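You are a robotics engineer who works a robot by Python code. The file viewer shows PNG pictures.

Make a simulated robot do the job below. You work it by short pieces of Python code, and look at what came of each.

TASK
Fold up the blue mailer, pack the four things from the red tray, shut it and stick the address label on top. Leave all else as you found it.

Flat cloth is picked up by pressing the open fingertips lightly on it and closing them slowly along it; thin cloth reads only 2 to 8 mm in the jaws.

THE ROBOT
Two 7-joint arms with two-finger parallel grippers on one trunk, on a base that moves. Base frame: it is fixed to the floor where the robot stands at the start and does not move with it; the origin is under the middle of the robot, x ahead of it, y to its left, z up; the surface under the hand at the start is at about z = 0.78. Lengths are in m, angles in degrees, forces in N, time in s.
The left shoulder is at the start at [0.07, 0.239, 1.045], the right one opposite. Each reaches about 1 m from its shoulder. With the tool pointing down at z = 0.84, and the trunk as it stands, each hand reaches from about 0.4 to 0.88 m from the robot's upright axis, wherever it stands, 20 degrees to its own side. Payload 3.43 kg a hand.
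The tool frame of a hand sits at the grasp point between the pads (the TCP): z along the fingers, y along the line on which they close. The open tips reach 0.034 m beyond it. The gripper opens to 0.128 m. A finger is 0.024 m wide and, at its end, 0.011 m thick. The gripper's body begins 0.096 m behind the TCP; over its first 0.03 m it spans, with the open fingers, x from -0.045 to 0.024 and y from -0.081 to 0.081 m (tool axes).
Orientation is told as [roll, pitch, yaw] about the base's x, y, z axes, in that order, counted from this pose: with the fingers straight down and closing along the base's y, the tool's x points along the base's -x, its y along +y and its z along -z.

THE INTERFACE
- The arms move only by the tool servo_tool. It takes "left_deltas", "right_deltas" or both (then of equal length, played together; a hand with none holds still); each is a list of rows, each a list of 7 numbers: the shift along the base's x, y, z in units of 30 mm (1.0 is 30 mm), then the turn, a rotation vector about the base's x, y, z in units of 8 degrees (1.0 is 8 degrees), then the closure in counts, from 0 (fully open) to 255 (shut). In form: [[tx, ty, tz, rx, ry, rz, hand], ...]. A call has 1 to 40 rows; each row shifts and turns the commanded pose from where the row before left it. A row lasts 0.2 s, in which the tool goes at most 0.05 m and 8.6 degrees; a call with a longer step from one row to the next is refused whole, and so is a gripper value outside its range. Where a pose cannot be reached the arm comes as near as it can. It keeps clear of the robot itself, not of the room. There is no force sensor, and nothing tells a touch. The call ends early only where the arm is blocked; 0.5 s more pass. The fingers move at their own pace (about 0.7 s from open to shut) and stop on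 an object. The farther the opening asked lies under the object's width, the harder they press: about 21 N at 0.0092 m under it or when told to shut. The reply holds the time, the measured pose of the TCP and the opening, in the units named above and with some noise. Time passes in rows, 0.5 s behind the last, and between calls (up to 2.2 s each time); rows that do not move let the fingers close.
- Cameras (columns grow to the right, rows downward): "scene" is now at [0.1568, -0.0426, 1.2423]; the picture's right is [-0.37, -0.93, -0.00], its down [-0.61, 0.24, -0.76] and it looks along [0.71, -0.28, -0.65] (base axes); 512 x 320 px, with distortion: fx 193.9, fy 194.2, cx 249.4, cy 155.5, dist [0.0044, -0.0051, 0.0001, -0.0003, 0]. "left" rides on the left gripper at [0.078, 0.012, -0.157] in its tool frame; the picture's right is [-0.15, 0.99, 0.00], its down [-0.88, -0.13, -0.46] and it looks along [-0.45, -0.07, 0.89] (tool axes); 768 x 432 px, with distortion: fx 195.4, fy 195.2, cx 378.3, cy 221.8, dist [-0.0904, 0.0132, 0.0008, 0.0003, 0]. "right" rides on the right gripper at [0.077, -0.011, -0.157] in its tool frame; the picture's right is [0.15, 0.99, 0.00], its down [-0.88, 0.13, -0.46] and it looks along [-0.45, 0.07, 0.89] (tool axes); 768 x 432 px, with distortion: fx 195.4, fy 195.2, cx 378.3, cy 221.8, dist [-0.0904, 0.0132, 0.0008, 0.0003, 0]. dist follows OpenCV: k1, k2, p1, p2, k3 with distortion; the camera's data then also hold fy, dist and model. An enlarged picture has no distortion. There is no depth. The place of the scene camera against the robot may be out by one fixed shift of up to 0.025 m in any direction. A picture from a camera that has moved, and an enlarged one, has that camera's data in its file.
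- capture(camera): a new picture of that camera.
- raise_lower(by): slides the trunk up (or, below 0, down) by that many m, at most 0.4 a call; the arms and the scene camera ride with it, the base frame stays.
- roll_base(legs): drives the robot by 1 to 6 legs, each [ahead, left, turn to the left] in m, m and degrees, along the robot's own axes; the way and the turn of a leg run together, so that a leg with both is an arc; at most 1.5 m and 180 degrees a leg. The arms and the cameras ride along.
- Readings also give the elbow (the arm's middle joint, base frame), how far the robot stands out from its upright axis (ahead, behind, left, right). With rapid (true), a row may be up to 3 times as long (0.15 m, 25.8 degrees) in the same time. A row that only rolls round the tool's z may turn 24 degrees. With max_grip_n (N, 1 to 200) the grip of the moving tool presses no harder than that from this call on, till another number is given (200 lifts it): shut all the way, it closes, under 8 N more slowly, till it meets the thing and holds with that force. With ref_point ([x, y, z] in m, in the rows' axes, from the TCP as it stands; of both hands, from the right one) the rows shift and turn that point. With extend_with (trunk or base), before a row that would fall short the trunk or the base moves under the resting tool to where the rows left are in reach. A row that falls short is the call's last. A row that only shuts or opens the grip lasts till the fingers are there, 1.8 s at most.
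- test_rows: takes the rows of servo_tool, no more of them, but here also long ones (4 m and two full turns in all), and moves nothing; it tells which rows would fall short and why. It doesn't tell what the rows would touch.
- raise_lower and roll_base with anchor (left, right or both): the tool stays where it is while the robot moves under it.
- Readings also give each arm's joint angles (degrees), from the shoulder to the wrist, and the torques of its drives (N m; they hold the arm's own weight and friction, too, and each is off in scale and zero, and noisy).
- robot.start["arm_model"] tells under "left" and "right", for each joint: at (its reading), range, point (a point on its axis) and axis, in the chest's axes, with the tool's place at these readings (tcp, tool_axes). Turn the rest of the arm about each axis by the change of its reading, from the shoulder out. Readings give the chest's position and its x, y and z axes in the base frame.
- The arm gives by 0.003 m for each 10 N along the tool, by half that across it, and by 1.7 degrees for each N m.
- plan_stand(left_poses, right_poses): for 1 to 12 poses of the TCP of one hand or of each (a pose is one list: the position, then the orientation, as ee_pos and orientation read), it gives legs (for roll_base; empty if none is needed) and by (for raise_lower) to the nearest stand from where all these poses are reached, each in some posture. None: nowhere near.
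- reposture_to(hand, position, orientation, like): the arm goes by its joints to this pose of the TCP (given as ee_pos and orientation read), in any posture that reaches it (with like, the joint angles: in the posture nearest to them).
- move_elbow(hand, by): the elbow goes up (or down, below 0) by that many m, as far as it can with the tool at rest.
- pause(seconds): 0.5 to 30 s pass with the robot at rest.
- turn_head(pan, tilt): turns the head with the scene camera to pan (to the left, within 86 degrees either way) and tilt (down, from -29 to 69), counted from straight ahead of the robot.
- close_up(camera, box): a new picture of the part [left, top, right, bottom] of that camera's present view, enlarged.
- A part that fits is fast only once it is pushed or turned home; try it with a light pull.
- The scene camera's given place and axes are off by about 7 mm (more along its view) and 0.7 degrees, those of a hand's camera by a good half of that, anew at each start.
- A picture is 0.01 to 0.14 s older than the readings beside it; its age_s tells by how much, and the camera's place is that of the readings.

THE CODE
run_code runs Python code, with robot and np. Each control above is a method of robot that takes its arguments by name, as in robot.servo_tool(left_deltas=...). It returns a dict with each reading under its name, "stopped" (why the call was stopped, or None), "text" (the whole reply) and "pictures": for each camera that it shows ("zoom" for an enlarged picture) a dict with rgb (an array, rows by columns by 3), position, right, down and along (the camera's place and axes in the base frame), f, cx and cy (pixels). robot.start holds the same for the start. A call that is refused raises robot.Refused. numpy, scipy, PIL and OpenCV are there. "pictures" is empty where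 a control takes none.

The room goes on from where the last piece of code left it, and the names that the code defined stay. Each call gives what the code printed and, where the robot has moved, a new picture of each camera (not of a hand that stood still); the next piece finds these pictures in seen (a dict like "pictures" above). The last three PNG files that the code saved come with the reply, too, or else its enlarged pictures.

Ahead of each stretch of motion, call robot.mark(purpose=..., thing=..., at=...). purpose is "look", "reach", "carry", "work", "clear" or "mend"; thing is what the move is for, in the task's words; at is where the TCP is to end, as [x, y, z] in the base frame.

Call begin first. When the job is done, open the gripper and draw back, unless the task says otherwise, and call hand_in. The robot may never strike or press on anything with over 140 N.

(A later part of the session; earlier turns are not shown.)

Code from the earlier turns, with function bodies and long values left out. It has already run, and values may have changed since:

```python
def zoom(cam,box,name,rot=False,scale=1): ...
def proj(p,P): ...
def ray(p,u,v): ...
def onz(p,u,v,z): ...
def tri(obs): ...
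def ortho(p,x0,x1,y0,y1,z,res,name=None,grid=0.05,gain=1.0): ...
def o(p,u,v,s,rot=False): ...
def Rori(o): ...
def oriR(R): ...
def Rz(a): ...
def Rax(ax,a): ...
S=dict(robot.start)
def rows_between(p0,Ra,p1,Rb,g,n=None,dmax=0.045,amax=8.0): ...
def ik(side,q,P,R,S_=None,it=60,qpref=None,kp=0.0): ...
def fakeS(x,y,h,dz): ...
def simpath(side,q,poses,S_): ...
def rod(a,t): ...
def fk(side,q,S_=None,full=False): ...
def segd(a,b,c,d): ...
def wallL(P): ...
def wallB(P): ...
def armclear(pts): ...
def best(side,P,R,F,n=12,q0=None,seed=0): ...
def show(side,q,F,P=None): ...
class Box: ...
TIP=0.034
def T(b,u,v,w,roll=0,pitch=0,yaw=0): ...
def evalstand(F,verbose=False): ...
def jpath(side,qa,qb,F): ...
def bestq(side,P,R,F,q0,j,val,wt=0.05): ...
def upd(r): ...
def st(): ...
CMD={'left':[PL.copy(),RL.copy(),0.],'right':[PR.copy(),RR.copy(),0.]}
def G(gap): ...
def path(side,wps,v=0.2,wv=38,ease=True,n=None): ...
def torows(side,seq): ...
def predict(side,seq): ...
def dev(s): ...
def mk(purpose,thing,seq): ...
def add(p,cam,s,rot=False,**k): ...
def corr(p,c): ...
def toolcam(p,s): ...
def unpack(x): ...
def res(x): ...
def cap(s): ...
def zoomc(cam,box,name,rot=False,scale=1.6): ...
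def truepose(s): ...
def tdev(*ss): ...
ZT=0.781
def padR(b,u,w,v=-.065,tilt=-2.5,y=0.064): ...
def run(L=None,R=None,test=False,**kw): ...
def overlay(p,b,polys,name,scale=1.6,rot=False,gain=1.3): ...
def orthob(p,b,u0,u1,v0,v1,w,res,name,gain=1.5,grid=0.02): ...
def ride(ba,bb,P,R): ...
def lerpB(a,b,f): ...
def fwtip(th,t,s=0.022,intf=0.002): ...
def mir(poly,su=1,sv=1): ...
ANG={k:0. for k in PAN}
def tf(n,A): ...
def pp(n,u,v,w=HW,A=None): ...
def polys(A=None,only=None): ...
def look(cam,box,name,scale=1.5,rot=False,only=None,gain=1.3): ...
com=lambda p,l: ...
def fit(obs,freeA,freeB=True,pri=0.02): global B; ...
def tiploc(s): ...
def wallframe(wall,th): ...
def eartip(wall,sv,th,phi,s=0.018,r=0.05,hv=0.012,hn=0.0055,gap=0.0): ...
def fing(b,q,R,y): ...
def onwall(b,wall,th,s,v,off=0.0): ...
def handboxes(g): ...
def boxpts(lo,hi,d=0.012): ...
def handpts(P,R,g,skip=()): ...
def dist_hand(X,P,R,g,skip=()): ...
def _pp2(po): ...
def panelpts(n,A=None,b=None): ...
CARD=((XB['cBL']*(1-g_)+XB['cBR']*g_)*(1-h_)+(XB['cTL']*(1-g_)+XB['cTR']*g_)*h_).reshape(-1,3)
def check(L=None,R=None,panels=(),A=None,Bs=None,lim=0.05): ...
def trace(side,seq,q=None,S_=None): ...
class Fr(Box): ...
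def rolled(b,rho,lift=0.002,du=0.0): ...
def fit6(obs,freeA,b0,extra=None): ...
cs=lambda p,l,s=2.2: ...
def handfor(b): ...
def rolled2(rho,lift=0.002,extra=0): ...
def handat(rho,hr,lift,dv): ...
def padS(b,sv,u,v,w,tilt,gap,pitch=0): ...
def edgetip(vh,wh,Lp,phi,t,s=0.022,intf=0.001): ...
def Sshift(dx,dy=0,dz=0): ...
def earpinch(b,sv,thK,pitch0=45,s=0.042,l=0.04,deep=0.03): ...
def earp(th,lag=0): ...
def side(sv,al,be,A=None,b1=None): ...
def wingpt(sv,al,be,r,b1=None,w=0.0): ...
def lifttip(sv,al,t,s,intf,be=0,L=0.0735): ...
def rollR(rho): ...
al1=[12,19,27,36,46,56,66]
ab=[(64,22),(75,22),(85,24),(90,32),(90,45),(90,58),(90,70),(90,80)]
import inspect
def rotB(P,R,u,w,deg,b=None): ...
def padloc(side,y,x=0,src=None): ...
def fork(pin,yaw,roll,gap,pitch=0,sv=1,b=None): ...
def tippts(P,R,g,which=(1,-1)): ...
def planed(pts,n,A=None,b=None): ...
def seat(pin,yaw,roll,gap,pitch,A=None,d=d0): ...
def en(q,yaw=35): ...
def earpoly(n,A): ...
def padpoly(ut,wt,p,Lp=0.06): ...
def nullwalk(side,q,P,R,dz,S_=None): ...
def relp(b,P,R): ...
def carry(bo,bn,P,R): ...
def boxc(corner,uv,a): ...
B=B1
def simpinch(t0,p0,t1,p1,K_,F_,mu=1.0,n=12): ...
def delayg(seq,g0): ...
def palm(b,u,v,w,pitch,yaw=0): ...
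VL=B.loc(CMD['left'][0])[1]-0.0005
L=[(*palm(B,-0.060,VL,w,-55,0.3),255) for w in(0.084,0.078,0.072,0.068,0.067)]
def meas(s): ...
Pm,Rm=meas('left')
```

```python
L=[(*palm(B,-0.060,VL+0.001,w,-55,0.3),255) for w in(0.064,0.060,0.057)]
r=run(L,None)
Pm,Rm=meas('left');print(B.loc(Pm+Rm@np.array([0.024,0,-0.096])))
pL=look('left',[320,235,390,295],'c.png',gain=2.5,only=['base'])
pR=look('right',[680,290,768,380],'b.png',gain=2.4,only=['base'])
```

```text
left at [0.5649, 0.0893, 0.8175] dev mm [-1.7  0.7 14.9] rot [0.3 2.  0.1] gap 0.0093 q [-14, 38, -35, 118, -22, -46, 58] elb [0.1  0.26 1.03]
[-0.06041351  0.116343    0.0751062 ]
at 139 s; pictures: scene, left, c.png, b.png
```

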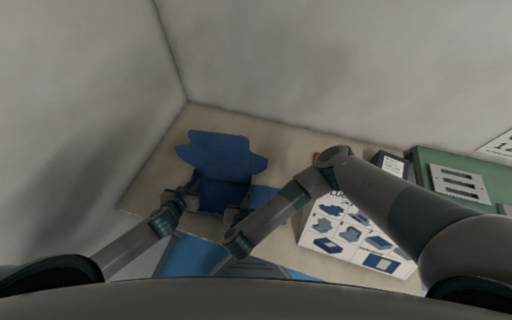

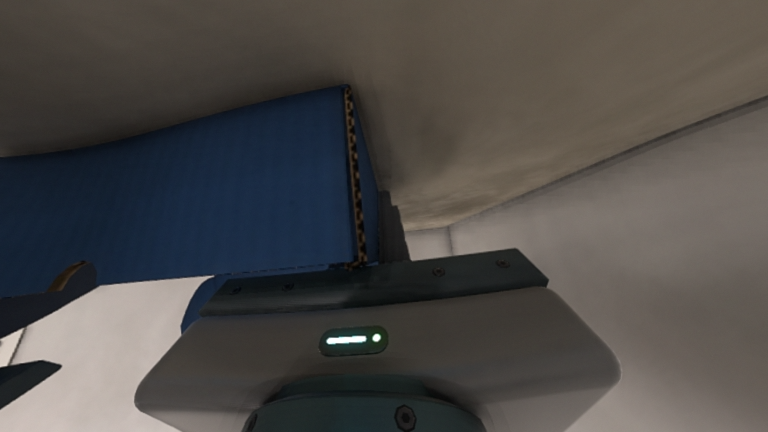

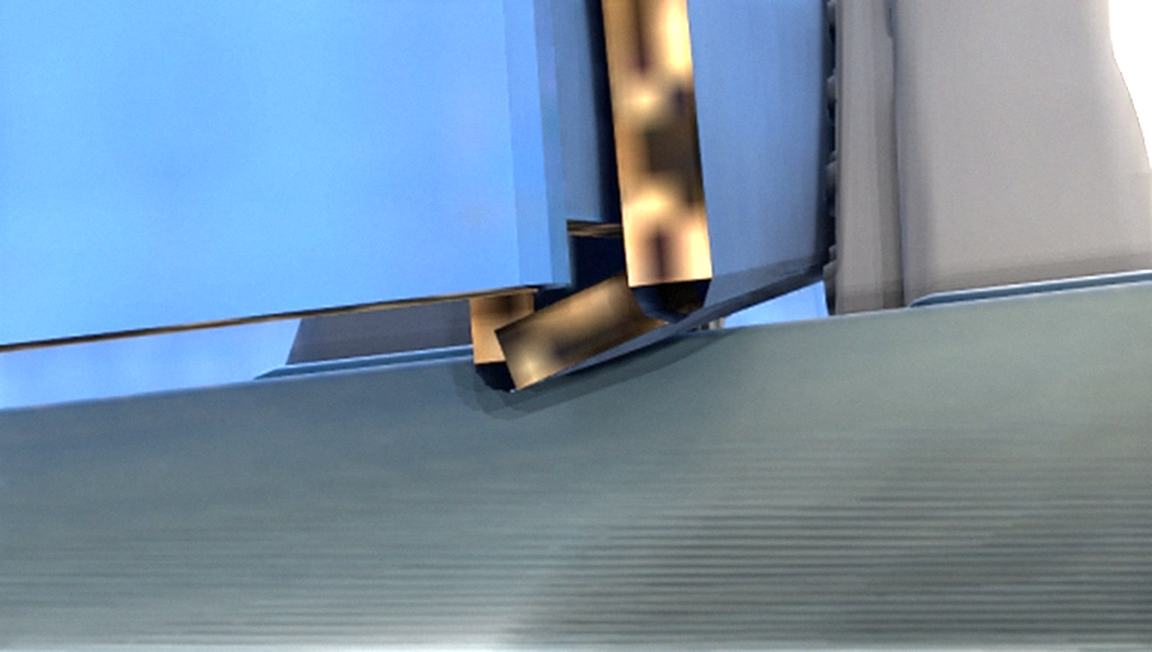

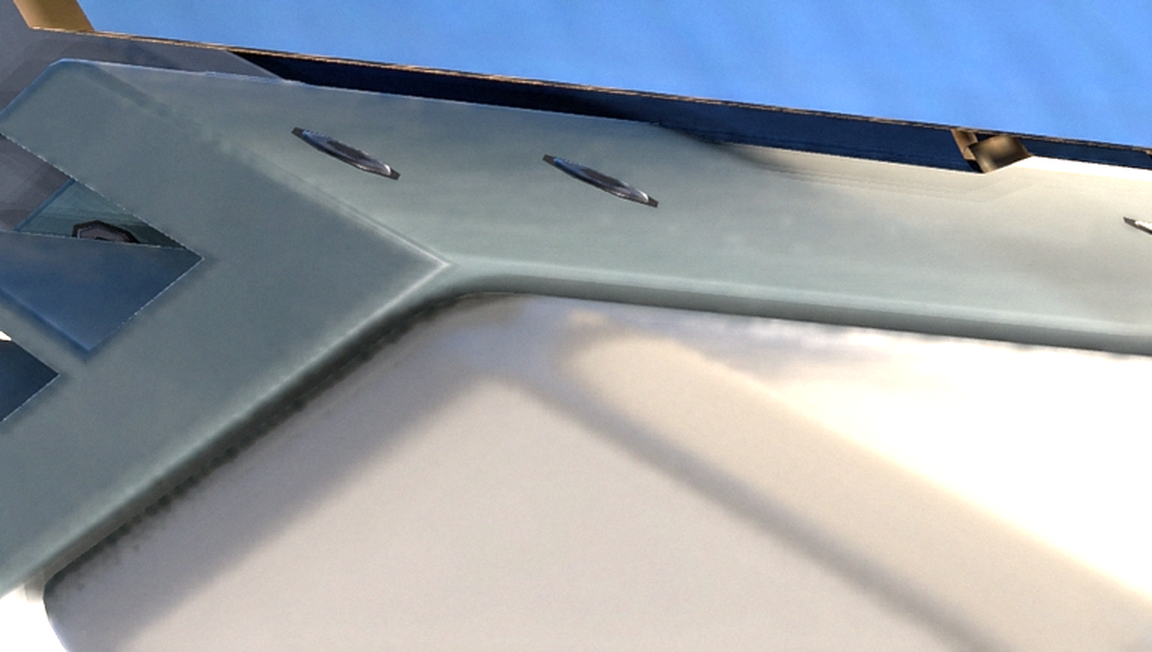

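```python
L=[(*palm(B,-0.060,VL+0.001,w,p,0.3),255) for w,p in((0.0545,-56),(0.052,-57.2),(0.0505,-58))]
Pm,Rm=meas('left');print('cam clearance',handpts(Pm,Rm,255,skip=('tip','fin'))[:,2].min()-ZT,'tip',B.loc(Pm+Rm[:,2]*TIP))
r=run(L,None);print(S['left_joint torques'])
Pm,Rm=meas('left');print(B.loc(Pm+Rm@np.array([0.024,0,-0.096])),B.loc(Pm+Rm[:,2]*TIP))
pL=look('left',[320,235,390,295],'c.png',gain=2.5,only=['base'])
pS=look('scene',[190,172,215,197],'a.png',scale=2.2,gain=3.5,only=['F'])
```

```text
cam clearance 0.031233879859437708 tip [0.05785111 0.11704751 0.01603857]
left at [0.5656, 0.0883, 0.8158] dev mm [-2.8 -0.4 14.8] rot [ 0.5  4.8 -0.2] gap 0.0093 q [-14, 38, -35, 118, -23, -45, 58] elb [0.1  0.26 1.03]
[-13.6, 6.88, -5.61, -10.74, 3.11, -1.75, -0.11]
[-0.05988906  0.11560232  0.07308442] [0.05858488 0.11597379 0.01443472]
at 140 s; pictures: scene, c.png, a.png
```

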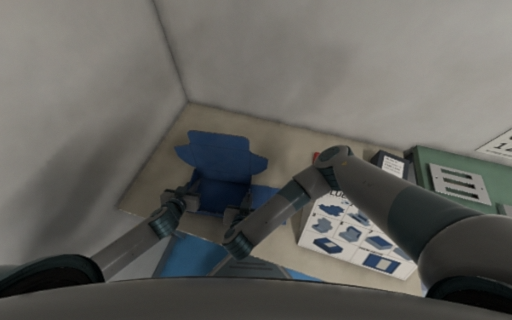

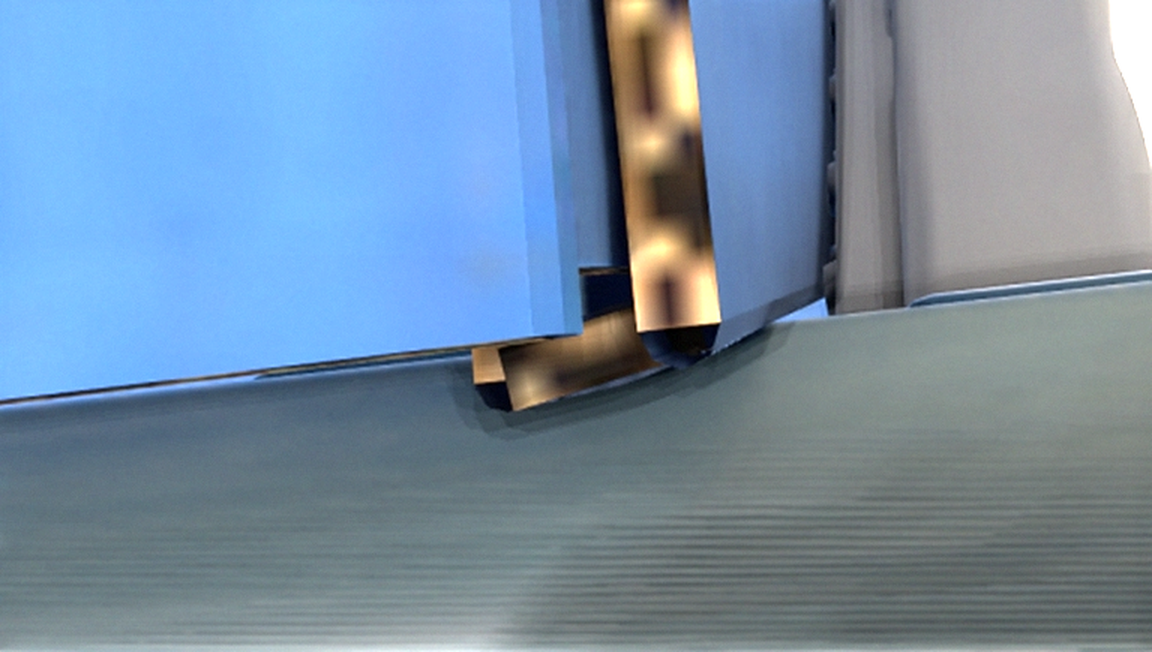

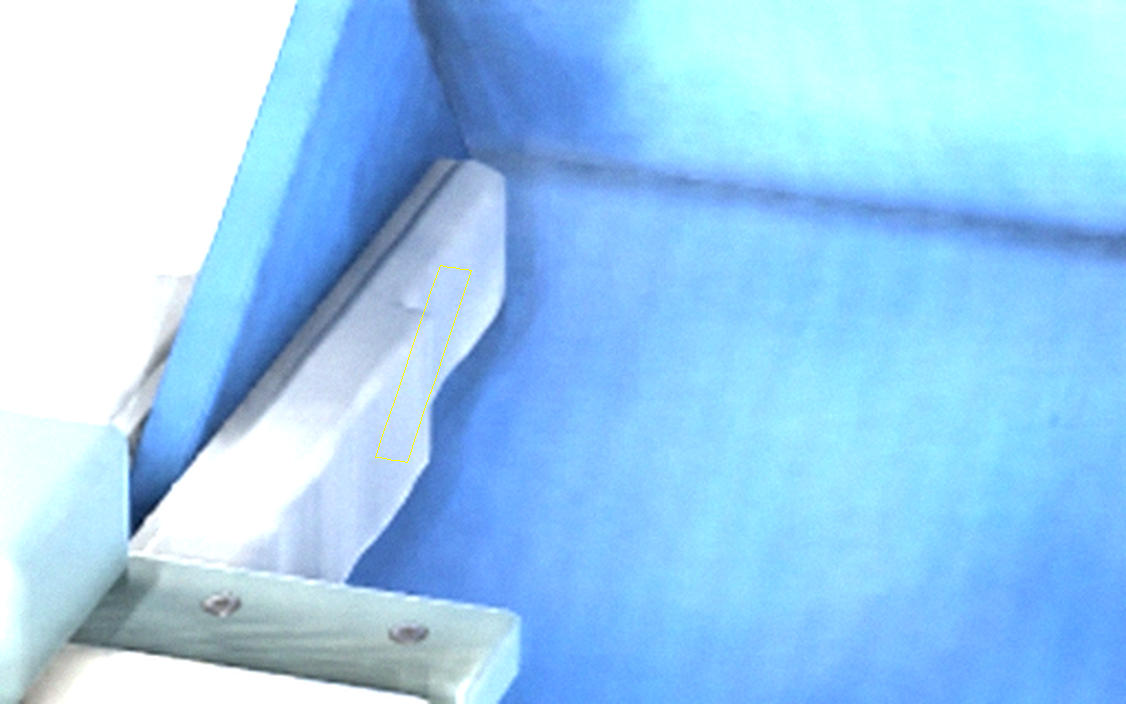

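```python
L=[(*palm(B,-0.060,VL+0.001,w,p,0.3),255) for w,p in((0.048,-59.2),(0.0455,-60.3),(0.0445,-60.8))]
r=run(L,None);print(S['left_joint torques'])
Pm,Rm=meas('left');print(B.loc(Pm+Rm@np.array([0.024,0,-0.096])),B.loc(Pm+Rm[:,2]*TIP))
pL=look('left',[320,235,390,295],'c.png',gain=2.5,only=['base'])
```

```text
left at [0.572, 0.0855, 0.8203] dev mm [ 2.3 -3.2 20.7] rot [ 2.9  3.7 -2.8] gap 0.0102 q [-14, 38, -35, 116, -28, -41, 58] elb [0.1  0.26 1.03]
[-7.78, -0.34, -7.81, 5.14, 1.29, 7.22, -0.64]
[-0.05595192  0.11584367  0.07126617] [0.06620144 0.1122714  0.02084995]
at 141 s; pictures: scene, left, c.png
```

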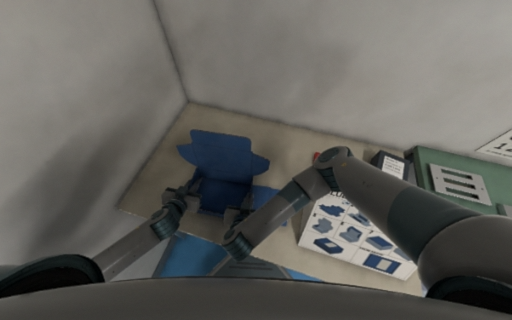

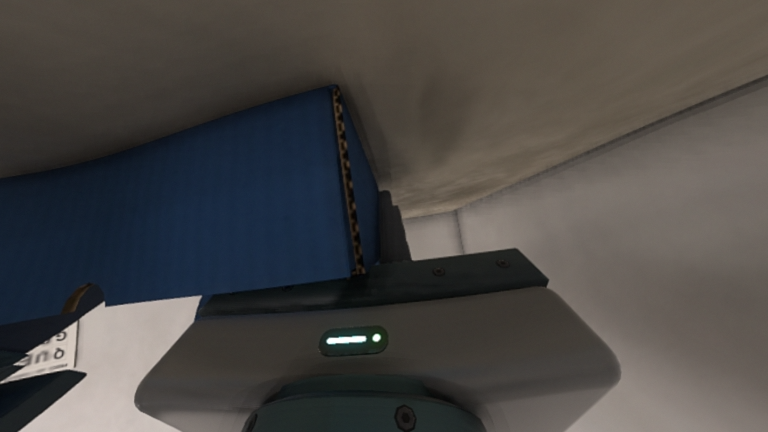

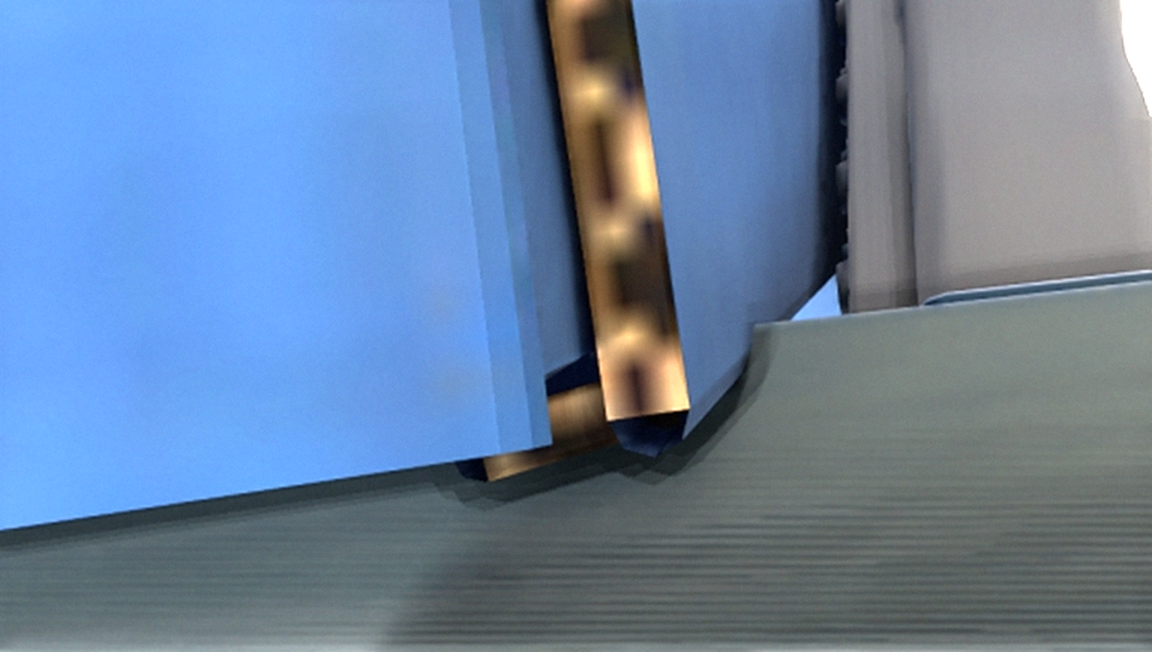

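```python
L=[(*palm(B,-0.060,VL+0.001,w,p,0.3),g) for w,p,g in((0.052,-58,255),(0.063,-56,255),(0.073,-55,255),(0.078,-54,G(0.016)),(0.083,-53,G(0.022)),(0.086,-52,G(0.022)))]
mk('work','blue mailer',L);r=run(L,None);print(S['left_joint torques'])
pL=look('left',[300,170,420,290],'c.png',gain=2.5,only=['base'])
pS=look('scene',[170,160,230,215],'a.png',scale=2.2,gain=2.8,only=['F','base'])
```

```text
left at [0.5663, 0.0872, 0.8251] dev mm [ 1.6 -1.4 -1.7] rot [-0.1  0.2 -0.2] gap 0.0224 q [-14, 39, -35, 120, -19, -48, 57] elb [0.1  0.27 1.03]
[5.17, 8.5, 3.02, 8.33, -0.47, 0.73, 0.13]
at 144 s; pictures: scene, left, c.png, a.png
```

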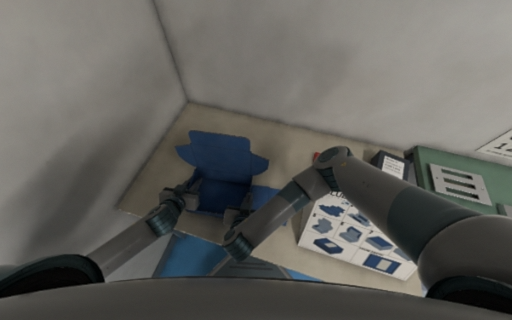

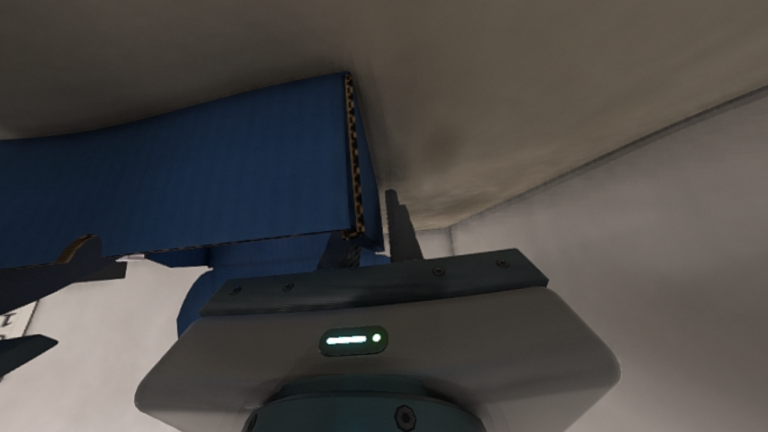

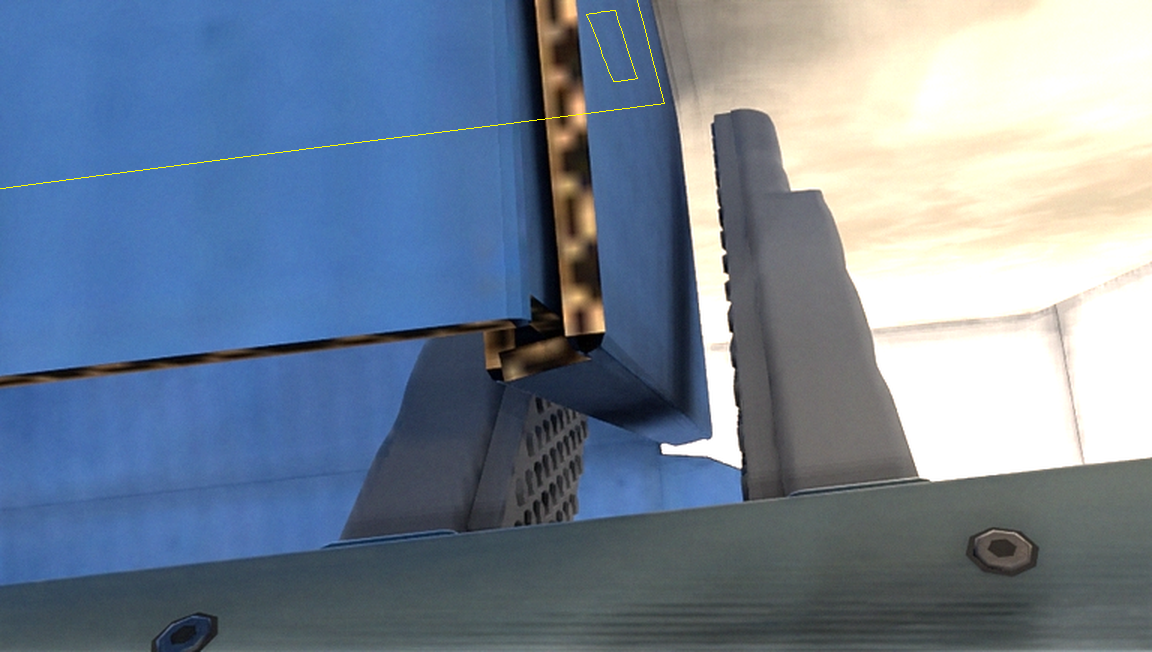

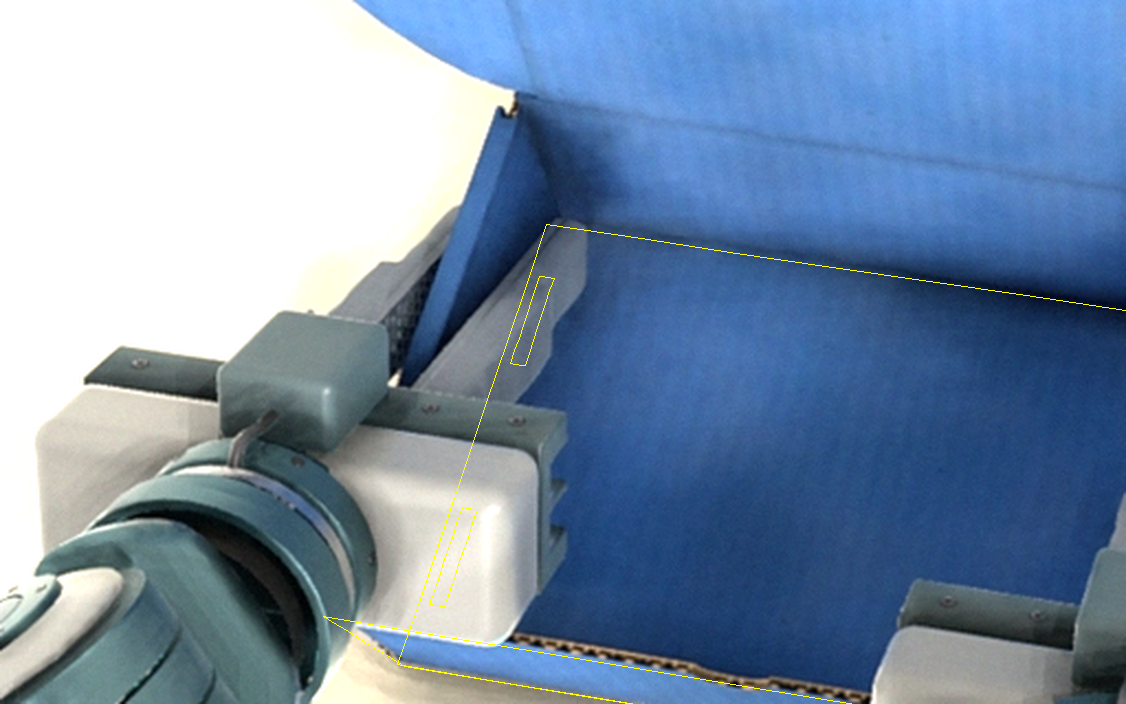

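```python
ANG.update(oL=90,sL=80,iL=100,eFL=90,eKL=90,F=83.5,K=82.5)
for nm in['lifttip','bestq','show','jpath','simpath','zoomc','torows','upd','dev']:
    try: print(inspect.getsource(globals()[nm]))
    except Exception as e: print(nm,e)
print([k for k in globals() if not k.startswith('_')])
```

```text
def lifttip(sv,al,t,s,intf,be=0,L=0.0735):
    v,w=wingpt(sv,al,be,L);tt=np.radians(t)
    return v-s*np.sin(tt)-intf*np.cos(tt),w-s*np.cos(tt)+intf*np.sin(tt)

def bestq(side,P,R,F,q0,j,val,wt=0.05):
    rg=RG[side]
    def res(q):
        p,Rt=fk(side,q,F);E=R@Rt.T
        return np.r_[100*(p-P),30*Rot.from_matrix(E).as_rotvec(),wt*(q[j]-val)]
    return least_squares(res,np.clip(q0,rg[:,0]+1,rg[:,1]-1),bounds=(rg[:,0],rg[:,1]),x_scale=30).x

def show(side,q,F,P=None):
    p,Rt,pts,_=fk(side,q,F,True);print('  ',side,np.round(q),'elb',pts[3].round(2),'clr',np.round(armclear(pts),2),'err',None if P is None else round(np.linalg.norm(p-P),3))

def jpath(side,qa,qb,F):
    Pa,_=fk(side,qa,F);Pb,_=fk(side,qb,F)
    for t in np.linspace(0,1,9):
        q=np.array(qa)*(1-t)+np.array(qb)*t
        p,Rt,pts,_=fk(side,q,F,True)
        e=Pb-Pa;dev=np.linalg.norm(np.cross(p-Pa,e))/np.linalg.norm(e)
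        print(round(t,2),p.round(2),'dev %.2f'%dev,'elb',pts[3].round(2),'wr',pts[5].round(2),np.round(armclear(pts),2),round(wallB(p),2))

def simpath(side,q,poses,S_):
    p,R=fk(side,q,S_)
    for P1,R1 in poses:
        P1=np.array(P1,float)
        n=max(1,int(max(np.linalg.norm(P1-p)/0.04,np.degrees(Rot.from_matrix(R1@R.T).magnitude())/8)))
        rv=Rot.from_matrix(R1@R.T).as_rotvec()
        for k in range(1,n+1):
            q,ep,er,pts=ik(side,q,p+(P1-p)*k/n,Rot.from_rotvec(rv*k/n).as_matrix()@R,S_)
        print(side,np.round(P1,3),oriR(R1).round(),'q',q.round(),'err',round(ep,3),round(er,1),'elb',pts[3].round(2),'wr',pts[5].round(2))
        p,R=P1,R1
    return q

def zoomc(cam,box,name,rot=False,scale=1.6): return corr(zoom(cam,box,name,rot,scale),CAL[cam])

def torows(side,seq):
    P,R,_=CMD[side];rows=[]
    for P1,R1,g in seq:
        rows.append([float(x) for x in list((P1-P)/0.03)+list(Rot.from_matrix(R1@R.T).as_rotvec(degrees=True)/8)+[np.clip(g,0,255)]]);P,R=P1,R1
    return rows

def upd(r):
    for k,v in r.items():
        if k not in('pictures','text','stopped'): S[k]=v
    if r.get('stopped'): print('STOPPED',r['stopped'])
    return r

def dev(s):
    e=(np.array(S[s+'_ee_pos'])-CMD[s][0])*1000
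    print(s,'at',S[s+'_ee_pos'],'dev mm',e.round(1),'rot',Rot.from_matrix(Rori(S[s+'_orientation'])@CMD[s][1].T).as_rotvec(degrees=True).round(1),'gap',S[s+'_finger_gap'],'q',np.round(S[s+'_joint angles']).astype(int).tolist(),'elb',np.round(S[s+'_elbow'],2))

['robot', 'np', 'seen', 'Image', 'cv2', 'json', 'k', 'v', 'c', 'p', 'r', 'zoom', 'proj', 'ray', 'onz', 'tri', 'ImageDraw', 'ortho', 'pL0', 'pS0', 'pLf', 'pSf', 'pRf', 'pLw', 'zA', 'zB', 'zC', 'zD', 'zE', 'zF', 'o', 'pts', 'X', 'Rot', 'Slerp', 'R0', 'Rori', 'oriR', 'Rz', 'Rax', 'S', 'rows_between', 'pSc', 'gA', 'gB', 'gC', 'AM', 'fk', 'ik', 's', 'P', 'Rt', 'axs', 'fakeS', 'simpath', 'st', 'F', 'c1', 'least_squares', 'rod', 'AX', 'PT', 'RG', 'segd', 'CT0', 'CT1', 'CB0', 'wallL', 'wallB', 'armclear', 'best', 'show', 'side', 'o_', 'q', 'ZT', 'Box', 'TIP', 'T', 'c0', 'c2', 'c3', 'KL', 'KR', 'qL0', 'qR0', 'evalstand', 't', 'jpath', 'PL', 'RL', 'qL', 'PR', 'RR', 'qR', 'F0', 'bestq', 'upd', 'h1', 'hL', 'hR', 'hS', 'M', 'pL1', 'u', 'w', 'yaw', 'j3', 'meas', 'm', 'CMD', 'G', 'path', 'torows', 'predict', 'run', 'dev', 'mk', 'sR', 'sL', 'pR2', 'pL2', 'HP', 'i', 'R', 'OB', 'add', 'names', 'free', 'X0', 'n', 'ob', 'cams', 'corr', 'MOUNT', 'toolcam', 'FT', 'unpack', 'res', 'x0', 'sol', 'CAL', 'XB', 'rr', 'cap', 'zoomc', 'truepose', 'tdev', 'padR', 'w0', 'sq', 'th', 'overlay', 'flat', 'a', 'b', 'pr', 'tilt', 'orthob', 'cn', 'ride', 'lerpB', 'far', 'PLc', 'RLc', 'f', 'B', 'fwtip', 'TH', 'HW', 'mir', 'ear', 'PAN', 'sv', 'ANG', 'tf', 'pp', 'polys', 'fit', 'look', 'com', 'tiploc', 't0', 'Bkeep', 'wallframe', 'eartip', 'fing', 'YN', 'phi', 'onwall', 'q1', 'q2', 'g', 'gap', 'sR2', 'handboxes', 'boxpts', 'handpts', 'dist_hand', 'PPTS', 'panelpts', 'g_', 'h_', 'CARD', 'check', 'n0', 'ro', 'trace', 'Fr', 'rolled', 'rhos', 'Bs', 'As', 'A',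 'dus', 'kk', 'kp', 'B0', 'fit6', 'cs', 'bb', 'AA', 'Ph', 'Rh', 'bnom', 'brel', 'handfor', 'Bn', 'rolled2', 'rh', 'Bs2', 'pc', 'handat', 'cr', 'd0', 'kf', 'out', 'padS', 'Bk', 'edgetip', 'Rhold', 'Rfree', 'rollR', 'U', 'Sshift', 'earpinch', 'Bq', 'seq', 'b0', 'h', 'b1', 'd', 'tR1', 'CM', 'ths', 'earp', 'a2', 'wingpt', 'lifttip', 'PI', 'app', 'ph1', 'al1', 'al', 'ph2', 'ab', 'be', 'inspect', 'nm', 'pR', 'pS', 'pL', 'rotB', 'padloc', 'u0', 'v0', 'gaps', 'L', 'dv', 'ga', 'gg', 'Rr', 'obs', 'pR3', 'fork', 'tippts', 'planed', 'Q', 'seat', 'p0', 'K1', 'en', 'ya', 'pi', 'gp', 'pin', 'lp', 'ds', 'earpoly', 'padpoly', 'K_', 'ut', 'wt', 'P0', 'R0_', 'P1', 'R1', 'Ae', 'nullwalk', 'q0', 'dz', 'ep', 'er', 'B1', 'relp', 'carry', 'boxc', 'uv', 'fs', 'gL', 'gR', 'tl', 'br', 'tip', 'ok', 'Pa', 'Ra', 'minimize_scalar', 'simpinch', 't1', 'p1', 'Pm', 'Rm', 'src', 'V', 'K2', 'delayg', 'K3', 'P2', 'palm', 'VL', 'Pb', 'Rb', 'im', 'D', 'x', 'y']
at 144 s; pictures: none, as the robot has not moved
```

```python
Bo=Box(0.5262,-0.0351,1.44)
for nm in('app','ph1','ph2'):
    print(nm)
    for h in globals()[nm]:
        P,R,g=h if len(h)==3 else (*h,255);gap=0.128*(1-g/255);print('  ',Bo.loc(P+R@np.array([0,gap/2,TIP])).round(4),oriR(Rz(-Bo.a)@R).round(),round(gap,3))
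print(ab,al1)
```

```text
app
   [0.0249 0.0734 0.0189] [-11. -14.   3.] 0.0
   [0.0202 0.0782 0.055 ] [-12. -15.   3.] 0.0
   [0.0179 0.0944 0.0873] [-14. -15.   3.] 0.0
   [0.0183 0.1233 0.1   ] [-15. -15.   4.] 0.0
   [0.0203 0.1595 0.1   ] [-16. -15.   4.] 0.0
   [0.0275 0.2142 0.0794] [-16. -15.   4.] 0.046
   [0.035  0.27   0.0575] [-16. -15.   4.] 0.094
   [0.0425 0.2824 0.0239] [-16. -15.   4.] 0.1
   [0.0459 0.2855 0.008 ] [-16. -15.   4.] 0.1
   [0.0459 0.2795 0.0062] [-16. -15.   4.] 0.1
ph1
   [0.0485 0.2787 0.008 ] [-16. -15.   3.] 0.1
   [0.0484 0.2757 0.0068] [-16. -15.   3.] 0.1
   [0.0483 0.2697 0.0068] [-16. -15.   3.] 0.1
   [0.0482 0.2662 0.0068] [-16. -15.   3.] 0.1
   [0.0482 0.2647 0.008 ] [-16. -15.   3.] 0.1
   [0.0481 0.2602 0.0149] [-16. -15.   3.] 0.1
   [0.048  0.2545 0.0309] [-16. -15.   3.] 0.1
   [0.0478 0.2453 0.0483] [-16. -15.   3.] 0.095
   [0.0475 0.2324 0.0683] [-16. -15.   3.] 0.085
   [0.0471 0.2146 0.0884] [-16. -15.   3.] 0.072
   [0.0467 0.1936 0.1051] [-16. -15.   3.] 0.06
   [0.0462 0.17   0.1179] [-16. -15.   3.] 0.048
ph2
   [0.0418 0.1569 0.1248] [-16. -15.   4.] 0.04
   [0.0416 0.1326 0.13  ] [-16. -15.   4.] 0.04
   [0.0413 0.1082 0.1302] [-16. -15.   4.] 0.04
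   [0.0411 0.0904 0.1256] [-16. -15.   4.] 0.04
   [0.041  0.0806 0.1186] [-16. -15.   4.] 0.04
   [0.041  0.0727 0.1096] [-16. -15.   4.] 0.04
   [0.0409 0.0673 0.0999] [-16. -15.   4.] 0.04
   [0.0409 0.0643 0.0912] [-16. -15.   4.] 0.04
[(64, 22), (75, 22), (85, 24), (90, 32), (90, 45), (90, 58), (90, 70), (90, 80)] [12, 19, 27, 36, 46, 56, 66]
at 144 s; pictures: none, as the robot has not moved
```

```python
def wingkeys(b,U=0.03,PI=-16):
    K=[padS(b,-1,U,0.285,0.008,15,0.1,PI),padS(b,-1,U,0.2454,0.048,15,0.095,PI),padS(b,-1,U,0.194,0.105,15,0.06,PI),padS(b,-1,U,0.133,0.13,15,0.04,PI),padS(b,-1,U,0.07,0.092,15,0.01,PI),
       fork((0.04,-0.078,0.079),0,0,0.05,-25,sv=-1,b=b),fork((0.05,-0.1,0.04),0,0,0.02,-48,sv=-1,b=b),(*palm(b,-0.06,-0.115,0.073,-54),G(0.009))]
    return K
qR=np.array(S['right_joint angles'])
for Bt in [Box(0.57,0.04,12),Box(0.58,0.06,15),Box(0.60,0.05,20),Box(0.60,0.06,8)]:
    print('Bt',Bt.c[:2],Bt.a)
    Pl,Rl=carry(B,Bt,*CMD['left'][:2]);predict('left',path('left',[(Pl,Rl)]))
    K=wingkeys(Bt);q=qR.copy()
    for P,R,g in K:
        q,ep,er,pts=ik('right',q,P,R,S);print('   ',q.round().astype(int),pts[3].round(2),round(armclear(pts)[1],3),'hand-card',round(dist_hand(CARD,P,R,g)[0],3),round(ep,3))
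```

```text
Bt [0.57 0.04] 12
 pred left [-15.  40. -28. 118. -18. -50.  62.] elb [0.1  0.28 1.04] min wall,card [0.054 0.415] err 0.0
    [  73   23 -125  110   33  -49  114] [ 0.66 -0.54  1.24] 0.037 hand-card 0.052 0.0
    [  77   20 -123  113   37  -53  116] [ 0.67 -0.51  1.26] 0.081 hand-card 0.095 0.0
    [  81   16 -120  116   44  -57  117] [ 0.68 -0.48  1.3 ] 0.135 hand-card 0.119 0.0
    [  83   10 -117  114   48  -60  119] [ 0.68 -0.43  1.31] 0.174 hand-card 0.169 0.0
    [  78    3 -118  105   46  -59  119] [ 0.67 -0.38  1.27] 0.164 hand-card 0.211 0.0
    [  79   -4 -123  104   45  -74  122] [ 0.66 -0.33  1.27] 0.173 hand-card 0.21 0.0
    [  69  -10 -136  101   20  -89  138] [ 0.63 -0.3   1.21] 0.116 hand-card 0.189 0.0
    [  65  -11 -140   95   13  -91  140] [ 0.61 -0.3   1.18] 0.095 hand-card 0.184 0.0
Bt [0.58 0.06] 15
 pred left [-14.  40. -27. 117. -18. -51.  63.] elb [0.1  0.28 1.04] min wall,card [0.052 0.406] err 0.0
    [  75   20 -126  105   38  -44  109] [ 0.67 -0.51  1.25] 0.064 hand-card 0.076 0.0
    [  78   17 -124  108   42  -49  111] [ 0.67 -0.49  1.27] 0.102 hand-card 0.12 0.0
    [  83   13 -121  111   48  -53  112] [ 0.68 -0.46  1.31] 0.153 hand-card 0.147 0.0
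    [  84    7 -118  109   52  -55  114] [ 0.68 -0.41  1.32] 0.191 hand-card 0.193 0.0
    [  79    0 -119  100   50  -55  114] [ 0.67 -0.36  1.28] 0.18 hand-card 0.233 0.0
    [  80   -6 -124   99   47  -69  118] [ 0.66 -0.32  1.28] 0.19 hand-card 0.231 0.0
    [  71  -11 -136   97   20  -84  135] [ 0.63 -0.29  1.22] 0.129 hand-card 0.208 0.0
    [  66  -12 -140   92   13  -86  138] [ 0.61 -0.29  1.19] 0.106 hand-card 0.205 0.0
Bt [0.6  0.05] 20
 pred left [-13.  35. -27. 117. -21. -56.  63.] elb [0.11 0.25 1.02] min wall,card [0.065 0.4  ] err 0.0
    [  80   18 -131   99   45  -34  101] [ 0.68 -0.5   1.28] 0.094 hand-card 0.07 0.0
    [  83   15 -129  102   48  -38  103] [ 0.68 -0.48  1.31] 0.123 hand-card 0.1 0.0
    [  88   12 -126  106   53  -42  105] [ 0.69 -0.45  1.34] 0.168 hand-card 0.143 0.0
    [  89    7 -124  105   57  -45  107] [ 0.69 -0.41  1.35] 0.205 hand-card 0.197 0.0
    [  84    0 -124   98   55  -45  108] [ 0.67 -0.36  1.31] 0.196 hand-card 0.233 0.0
    [  84   -6 -129   98   48  -60  114] [ 0.66 -0.32  1.31] 0.199 hand-card 0.226 0.0
    [  74   -9 -138   97   17  -77  134] [ 0.64 -0.31  1.23] 0.124 hand-card 0.203 0.0
    [  69  -10 -142   92    9  -79  137] [ 0.62 -0.3   1.2 ] 0.099 hand-card 0.192 0.0
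Bt [0.6  0.06] 8
 pred left [ -8.  44. -31. 113. -12. -45.  59.] elb [0.13 0.3  1.05] min wall,card [0.026 0.408] err 0.0
    [  72   22 -122  108   35  -51  115] [ 0.66 -0.53  1.23] 0.05 hand-card 0.073 0.0
    [  75   18 -120  110   39  -55  116] [ 0.67 -0.5   1.25] 0.092 hand-card 0.115 0.0
    [  80   15 -117  112   46  -59  117] [ 0.68 -0.47  1.29] 0.144 hand-card 0.14 0.0
    [  81    8 -114  109   50  -61  118] [ 0.68 -0.42  1.3 ] 0.182 hand-card 0.191 0.0
    [  76    2 -115  100   49  -60  117] [ 0.67 -0.37  1.26] 0.17 hand-card 0.233 0.0
    [  78   -5 -121   98   48  -74  120] [ 0.66 -0.33  1.27] 0.181 hand-card 0.233 0.0
    [  69  -11 -134   95   23  -87  137] [ 0.62 -0.29  1.21] 0.128 hand-card 0.215 0.0
    [  65  -13 -138   89   17  -89  139] [ 0.6  -0.28  1.18] 0.107 hand-card 0.211 0.0
at 144 s; pictures: none, as the robot has not moved
```

```python
Bt=Box(0.595,0.05,18)
def lerpbox(a,b,f): return Box(a.c[0]+(b.c[0]-a.c[0])*f,a.c[1]+(b.c[1]-a.c[1])*f,a.a+(b.a-a.a)*f)
PL,RL,_=CMD['left']
print(tiploc('right'),B.loc(meas('right')[0]+meas('right')[1][:,2]*TIP))
U=0.03
# right hand in the (moving) box frame: centre-tip u,v,w, roll,pitch,gap
KR=[(0.028,-0.1145,0.008,0,-49.5,0.0),(0.027,-0.115,0.0135,0,-49,0.012),(0.025,-0.1165,0.022,0,-48,0.024),(0.020,-0.1165,0.045,0,-44,0.024),(0.016,-0.1165,0.074,1,-38,0.024),(0.015,-0.122,0.097,3,-32,0.024),(0.017,-0.145,0.106,6,-27,0.03),(0.021,-0.175,0.102,9,-23,0.05),(0.025,-0.205,0.088,12,-19,0.075),(0.028,-0.228,0.068,14,-17,0.095),(0.03,-0.240,0.048,15,-16,0.1),(0.03,-0.243,0.036,15,-16,0.1)]
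fB=[0,0,0,0,0.0,0.06,0.2,0.4,0.6,0.8,0.94,1]
Bs=[lerpbox(B,Bt,f) for f in fB]
Rr=[(*T(b,u,v,w,ro,pi,0),G(gp)) for b,(u,v,w,ro,pi,gp) in zip(Bs,KR)]
L=[(*carry(B,b,PL,RL),255) for b in Bs]
ANG.update(eFR=85,eKR=84)
check(L,Rr,panels=('F','K','eFR','eKR','dR','lid','oR','iR'),Bs=Bs,lim=0.04)
print(Bt.loc(Rr[-1][0]+Rr[-1][1]@np.array([0,-0.05,TIP])),pp('iR',0,-0.2735))
print([round(float(np.linalg.norm(a[0]-b[0])),3) for a,b in zip(Rr,Rr[1:])])
q,pts=nullwalk('right',np.array(S['right_joint angles']),*CMD['right'][:2],0.05);trace('right',Rr,q)
ok=run(L,Rr,test=True)
```

```text
[ 0.0291 -0.1143  0.0005] [ 0.02652089 -0.11413694  0.01138193]
{'L-table(body)': (0.036, 0, ''), 'L-F': (0.025, 11, 'body'), 'L-K': (0.016, 0, 'tip'), 'R-table(body)': (0.021, 0, ''), 'R-F': (0.002, 0, 'body'), 'R-eFR': (-0.007, 0, 'fin'), 'R-eKR': (-0.004, 0, 'tip'), 'R-oR': (-0.001, 0, 'tip'), 'R-iR': (0.019, 11, 'tip')}
[ 0.03       -0.29129629  0.02305905] [ 0.         -0.2722494   0.02101351]
[0.006, 0.009, 0.025, 0.031, 0.026, 0.026, 0.033, 0.038, 0.038, 0.03, 0.015]
0 [  61   -8 -141  106   18 -104  150] [ 0.598 -0.317  1.146] [0.47  0.059] 0.0
1 [  61   -8 -140  107   18 -105  150] [ 0.601 -0.318  1.149] [0.471 0.061] 0.0
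2 [  62   -8 -139  109   19 -105  150] [ 0.606 -0.32   1.155] [0.472 0.065] 0.0
3 [  65   -6 -136  114   23 -104  148] [ 0.62  -0.328  1.175] [0.471 0.079] 0.0
4 [  69   -3 -131  120   28 -101  147] [ 0.639 -0.344  1.202] [0.472 0.099] 0.0
5 [  73    1 -127  124   32  -95  144] [ 0.657 -0.372  1.233] [0.48  0.117] 0.0
6 [  77    7 -126  127   32  -85  139] [ 0.672 -0.419  1.261] [0.503 0.119] 0.0
7 [  80   14 -127  125   32  -72  132] [ 0.679 -0.469  1.285] [0.527 0.107] 0.0
8 [  82   19 -128  120   34  -57  124] [ 0.678 -0.507  1.301] [0.548 0.089] 0.0
9 [  83   21 -130  113   38  -46  116] [ 0.678 -0.518  1.307] [0.556 0.082] 0.0
10 [  83   20 -132  106   41  -38  110] [ 0.679 -0.51   1.305] [0.554 0.087] 0.0
11 [  83   18 -133  103   42  -35  108] [ 0.679 -0.503  1.3  ] [0.551 0.089] 0.0
 pred left [-13.  37. -27. 117. -20. -54.  63.] elb [0.11 0.26 1.02] min wall,card [0.062 0.397] err 0.0
 pred right [  70.   26. -113.  104.   45.  -48.   89.] elb [ 0.65 -0.56  1.23] min wall,card [ 0.471 -0.005] err 0.0
12 rows: every row is in reach
at 144 s; pictures: scene
```

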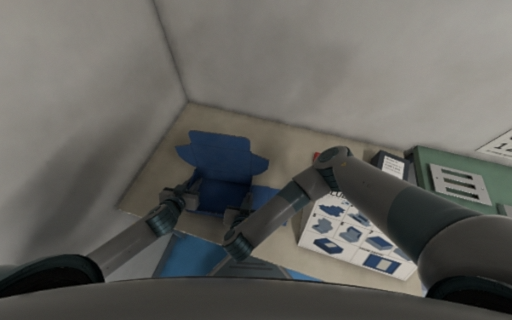

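```python
mk('reach','blue mailer',Rr)
upd(robot.move_elbow(hand='right',by=0.055))
run(L,Rr)
B=Bt
for s in('left','right'): print(np.round(armclear(fk(s,np.array(S[s+'_joint angles']),S,True)[2]),3))
pR=look('right',[230,40,640,330],'b.png',gain=1.5)
pS=look('scene',[140,90,300,220],'a.png',scale=2.2,gain=1.6)
```

```text
left at [0.5865, 0.1691, 0.826] dev mm [-1.6 -0.7 -0.8] rot [ 0.   0.1 -0.4] gap 0.0092 q [-13, 38, -28, 117, -20, -54, 64] elb [0.11 0.26 1.03]
right at [0.6902, -0.184, 0.8487] dev mm [-2.1 -1.2  0.1] rot [ 0.  0. -0.] gap 0.0993 q [78, 22, -126, 105, 43, -41, 102] elb [ 0.67 -0.53  1.27]
[0.067 0.423]
[0.55  0.085]
at 148 s; pictures: scene, right, left, b.png, a.png
```

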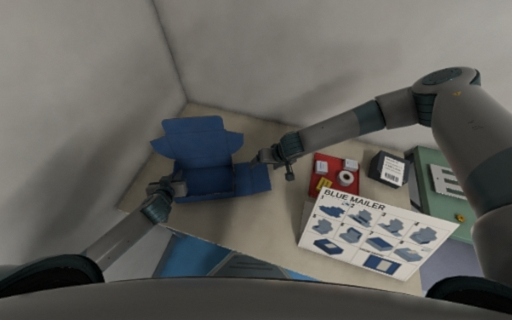

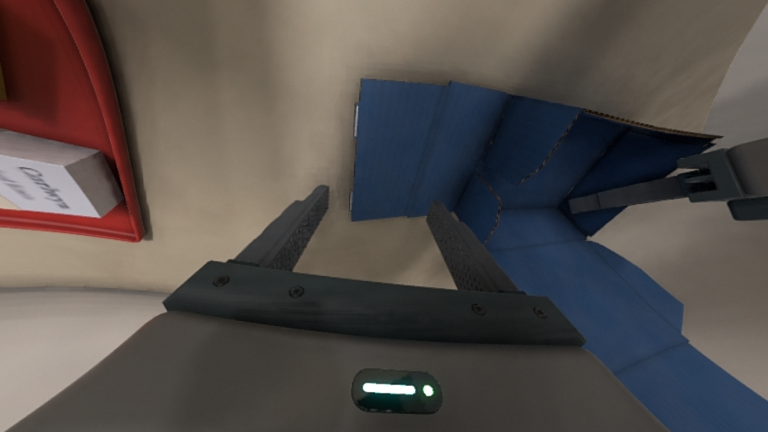

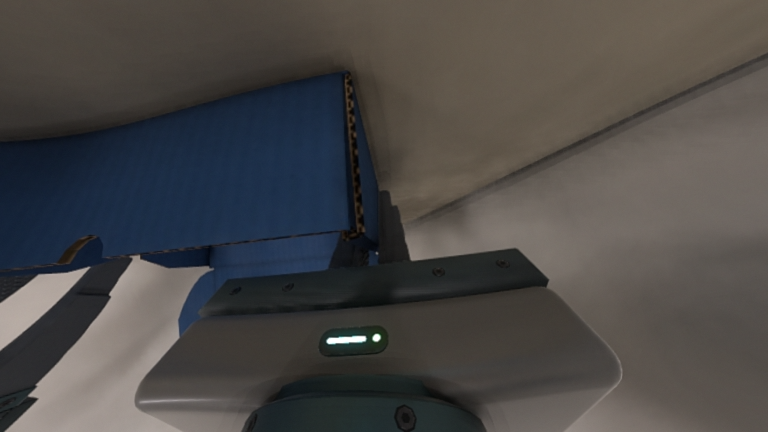

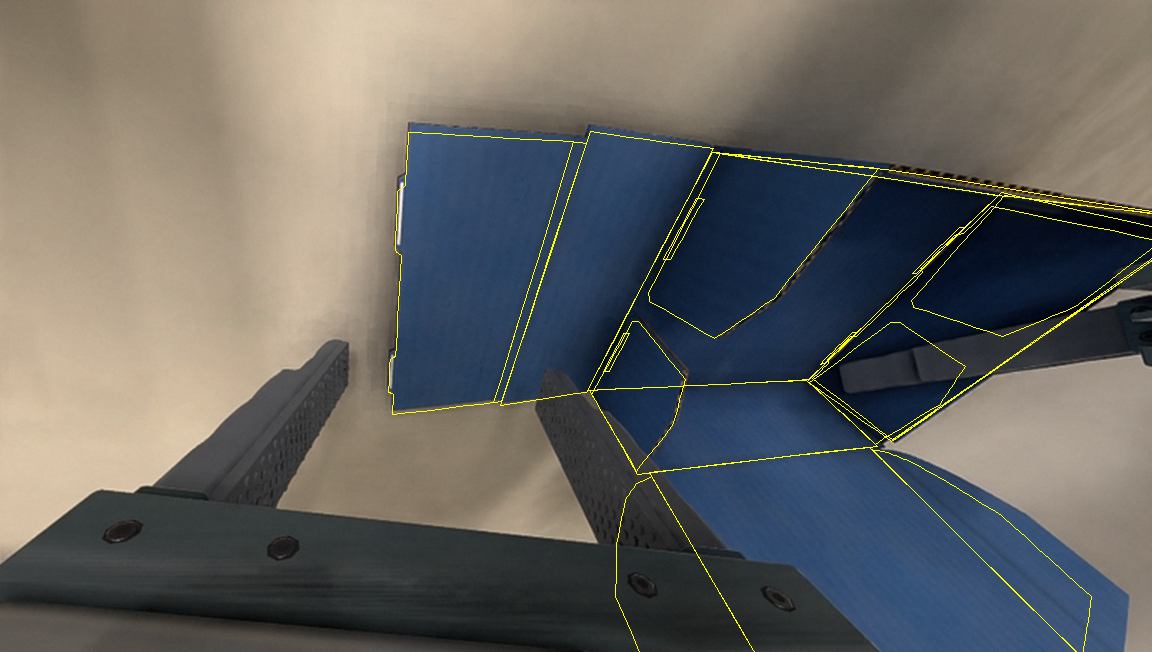

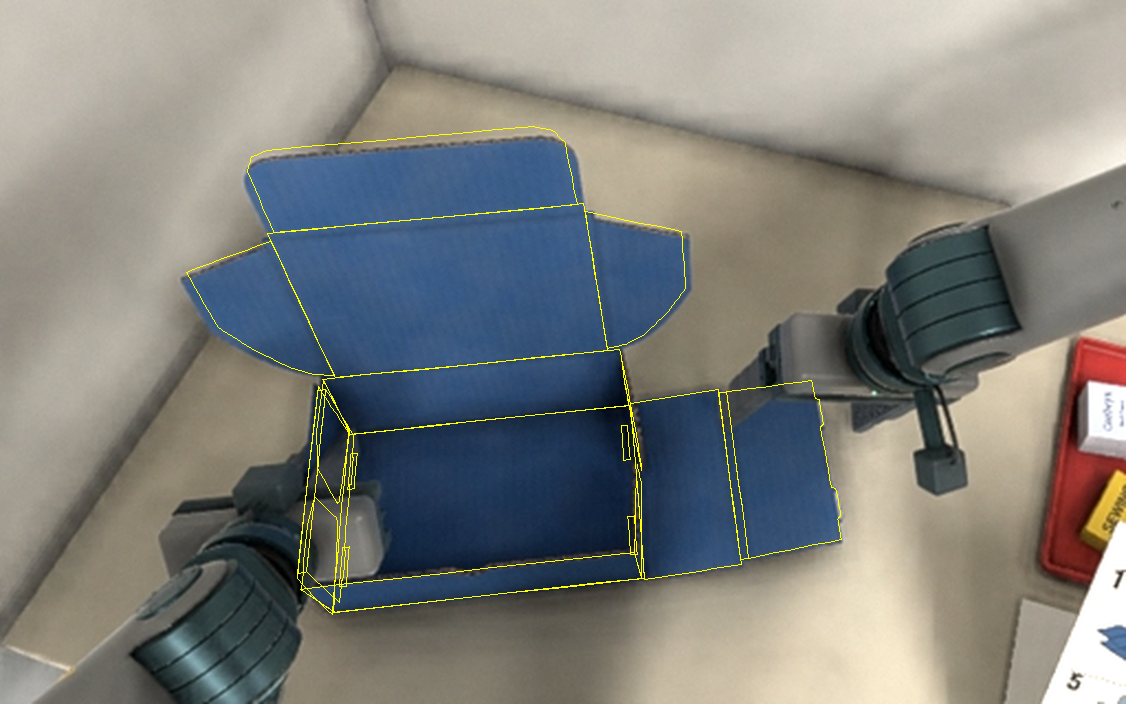

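```python
obs=com(pR,[((409,124),'iR',(-0.071,-0.2705)),((393,413),'iR',(0.071,-0.2705)),((590,125),'oR',(-0.078,-0.1925)),((501,404),'oR',(0.078,-0.1925)),((717,148),'base',(-0.0765,-0.1175)),((590,391),'base',(0.0765,-0.1175)),((638,472),'K',(0.1495,-0.1155)),((886,167),'F',(-0.1495,-0.1155)),((716,337),'eFR',(-0.132,-0.1875)),((688,378),'eKR',(0.132,-0.1875)),((1128,595),'dL',(0.215,0.171))])
obs+=cs(pS,[((181,277),'dL',(0.271,0.171)),((688,236),'dR',(0.271,-0.171)),((841,540),'iR',(-0.071,-0.2705)),((813,381),'iR',(0.071,-0.2705)),((583,207),'lid',(0.3,-0.106)),((268,238),'lid',(0.3,0.106))])
fit(obs,['F','K','oR','eFR','eKR','lid'])
print(pp('iR',0,-0.2735),pp('iR',0,-0.2705),padloc('right',-1))
tR2=zoomc('right',[0,60,170,260],'b.png',scale=1.5)
tS2=zoomc('scene',[300,140,420,215],'a.png',scale=2.2)
```

```text
B [0.5931 0.0491] 18.14 {'F': 84.5, 'K': 82.3, 'oR': 7.5, 'eFR': 86.4, 'eKR': 84.4, 'lid': -0.0} res mm [ 1.   0.5  0.9  0.2  1.4  2.1  0.8  0.1  0.3  0.6 58.9  2.6  4.2  1.2
  1.   1.3  1.3]
[ 0.         -0.27217883  0.02155977] [ 0.         -0.26920424  0.02117016] [ 0.0314 -0.2911  0.0231]
at 148 s; pictures: b.png, a.png
```

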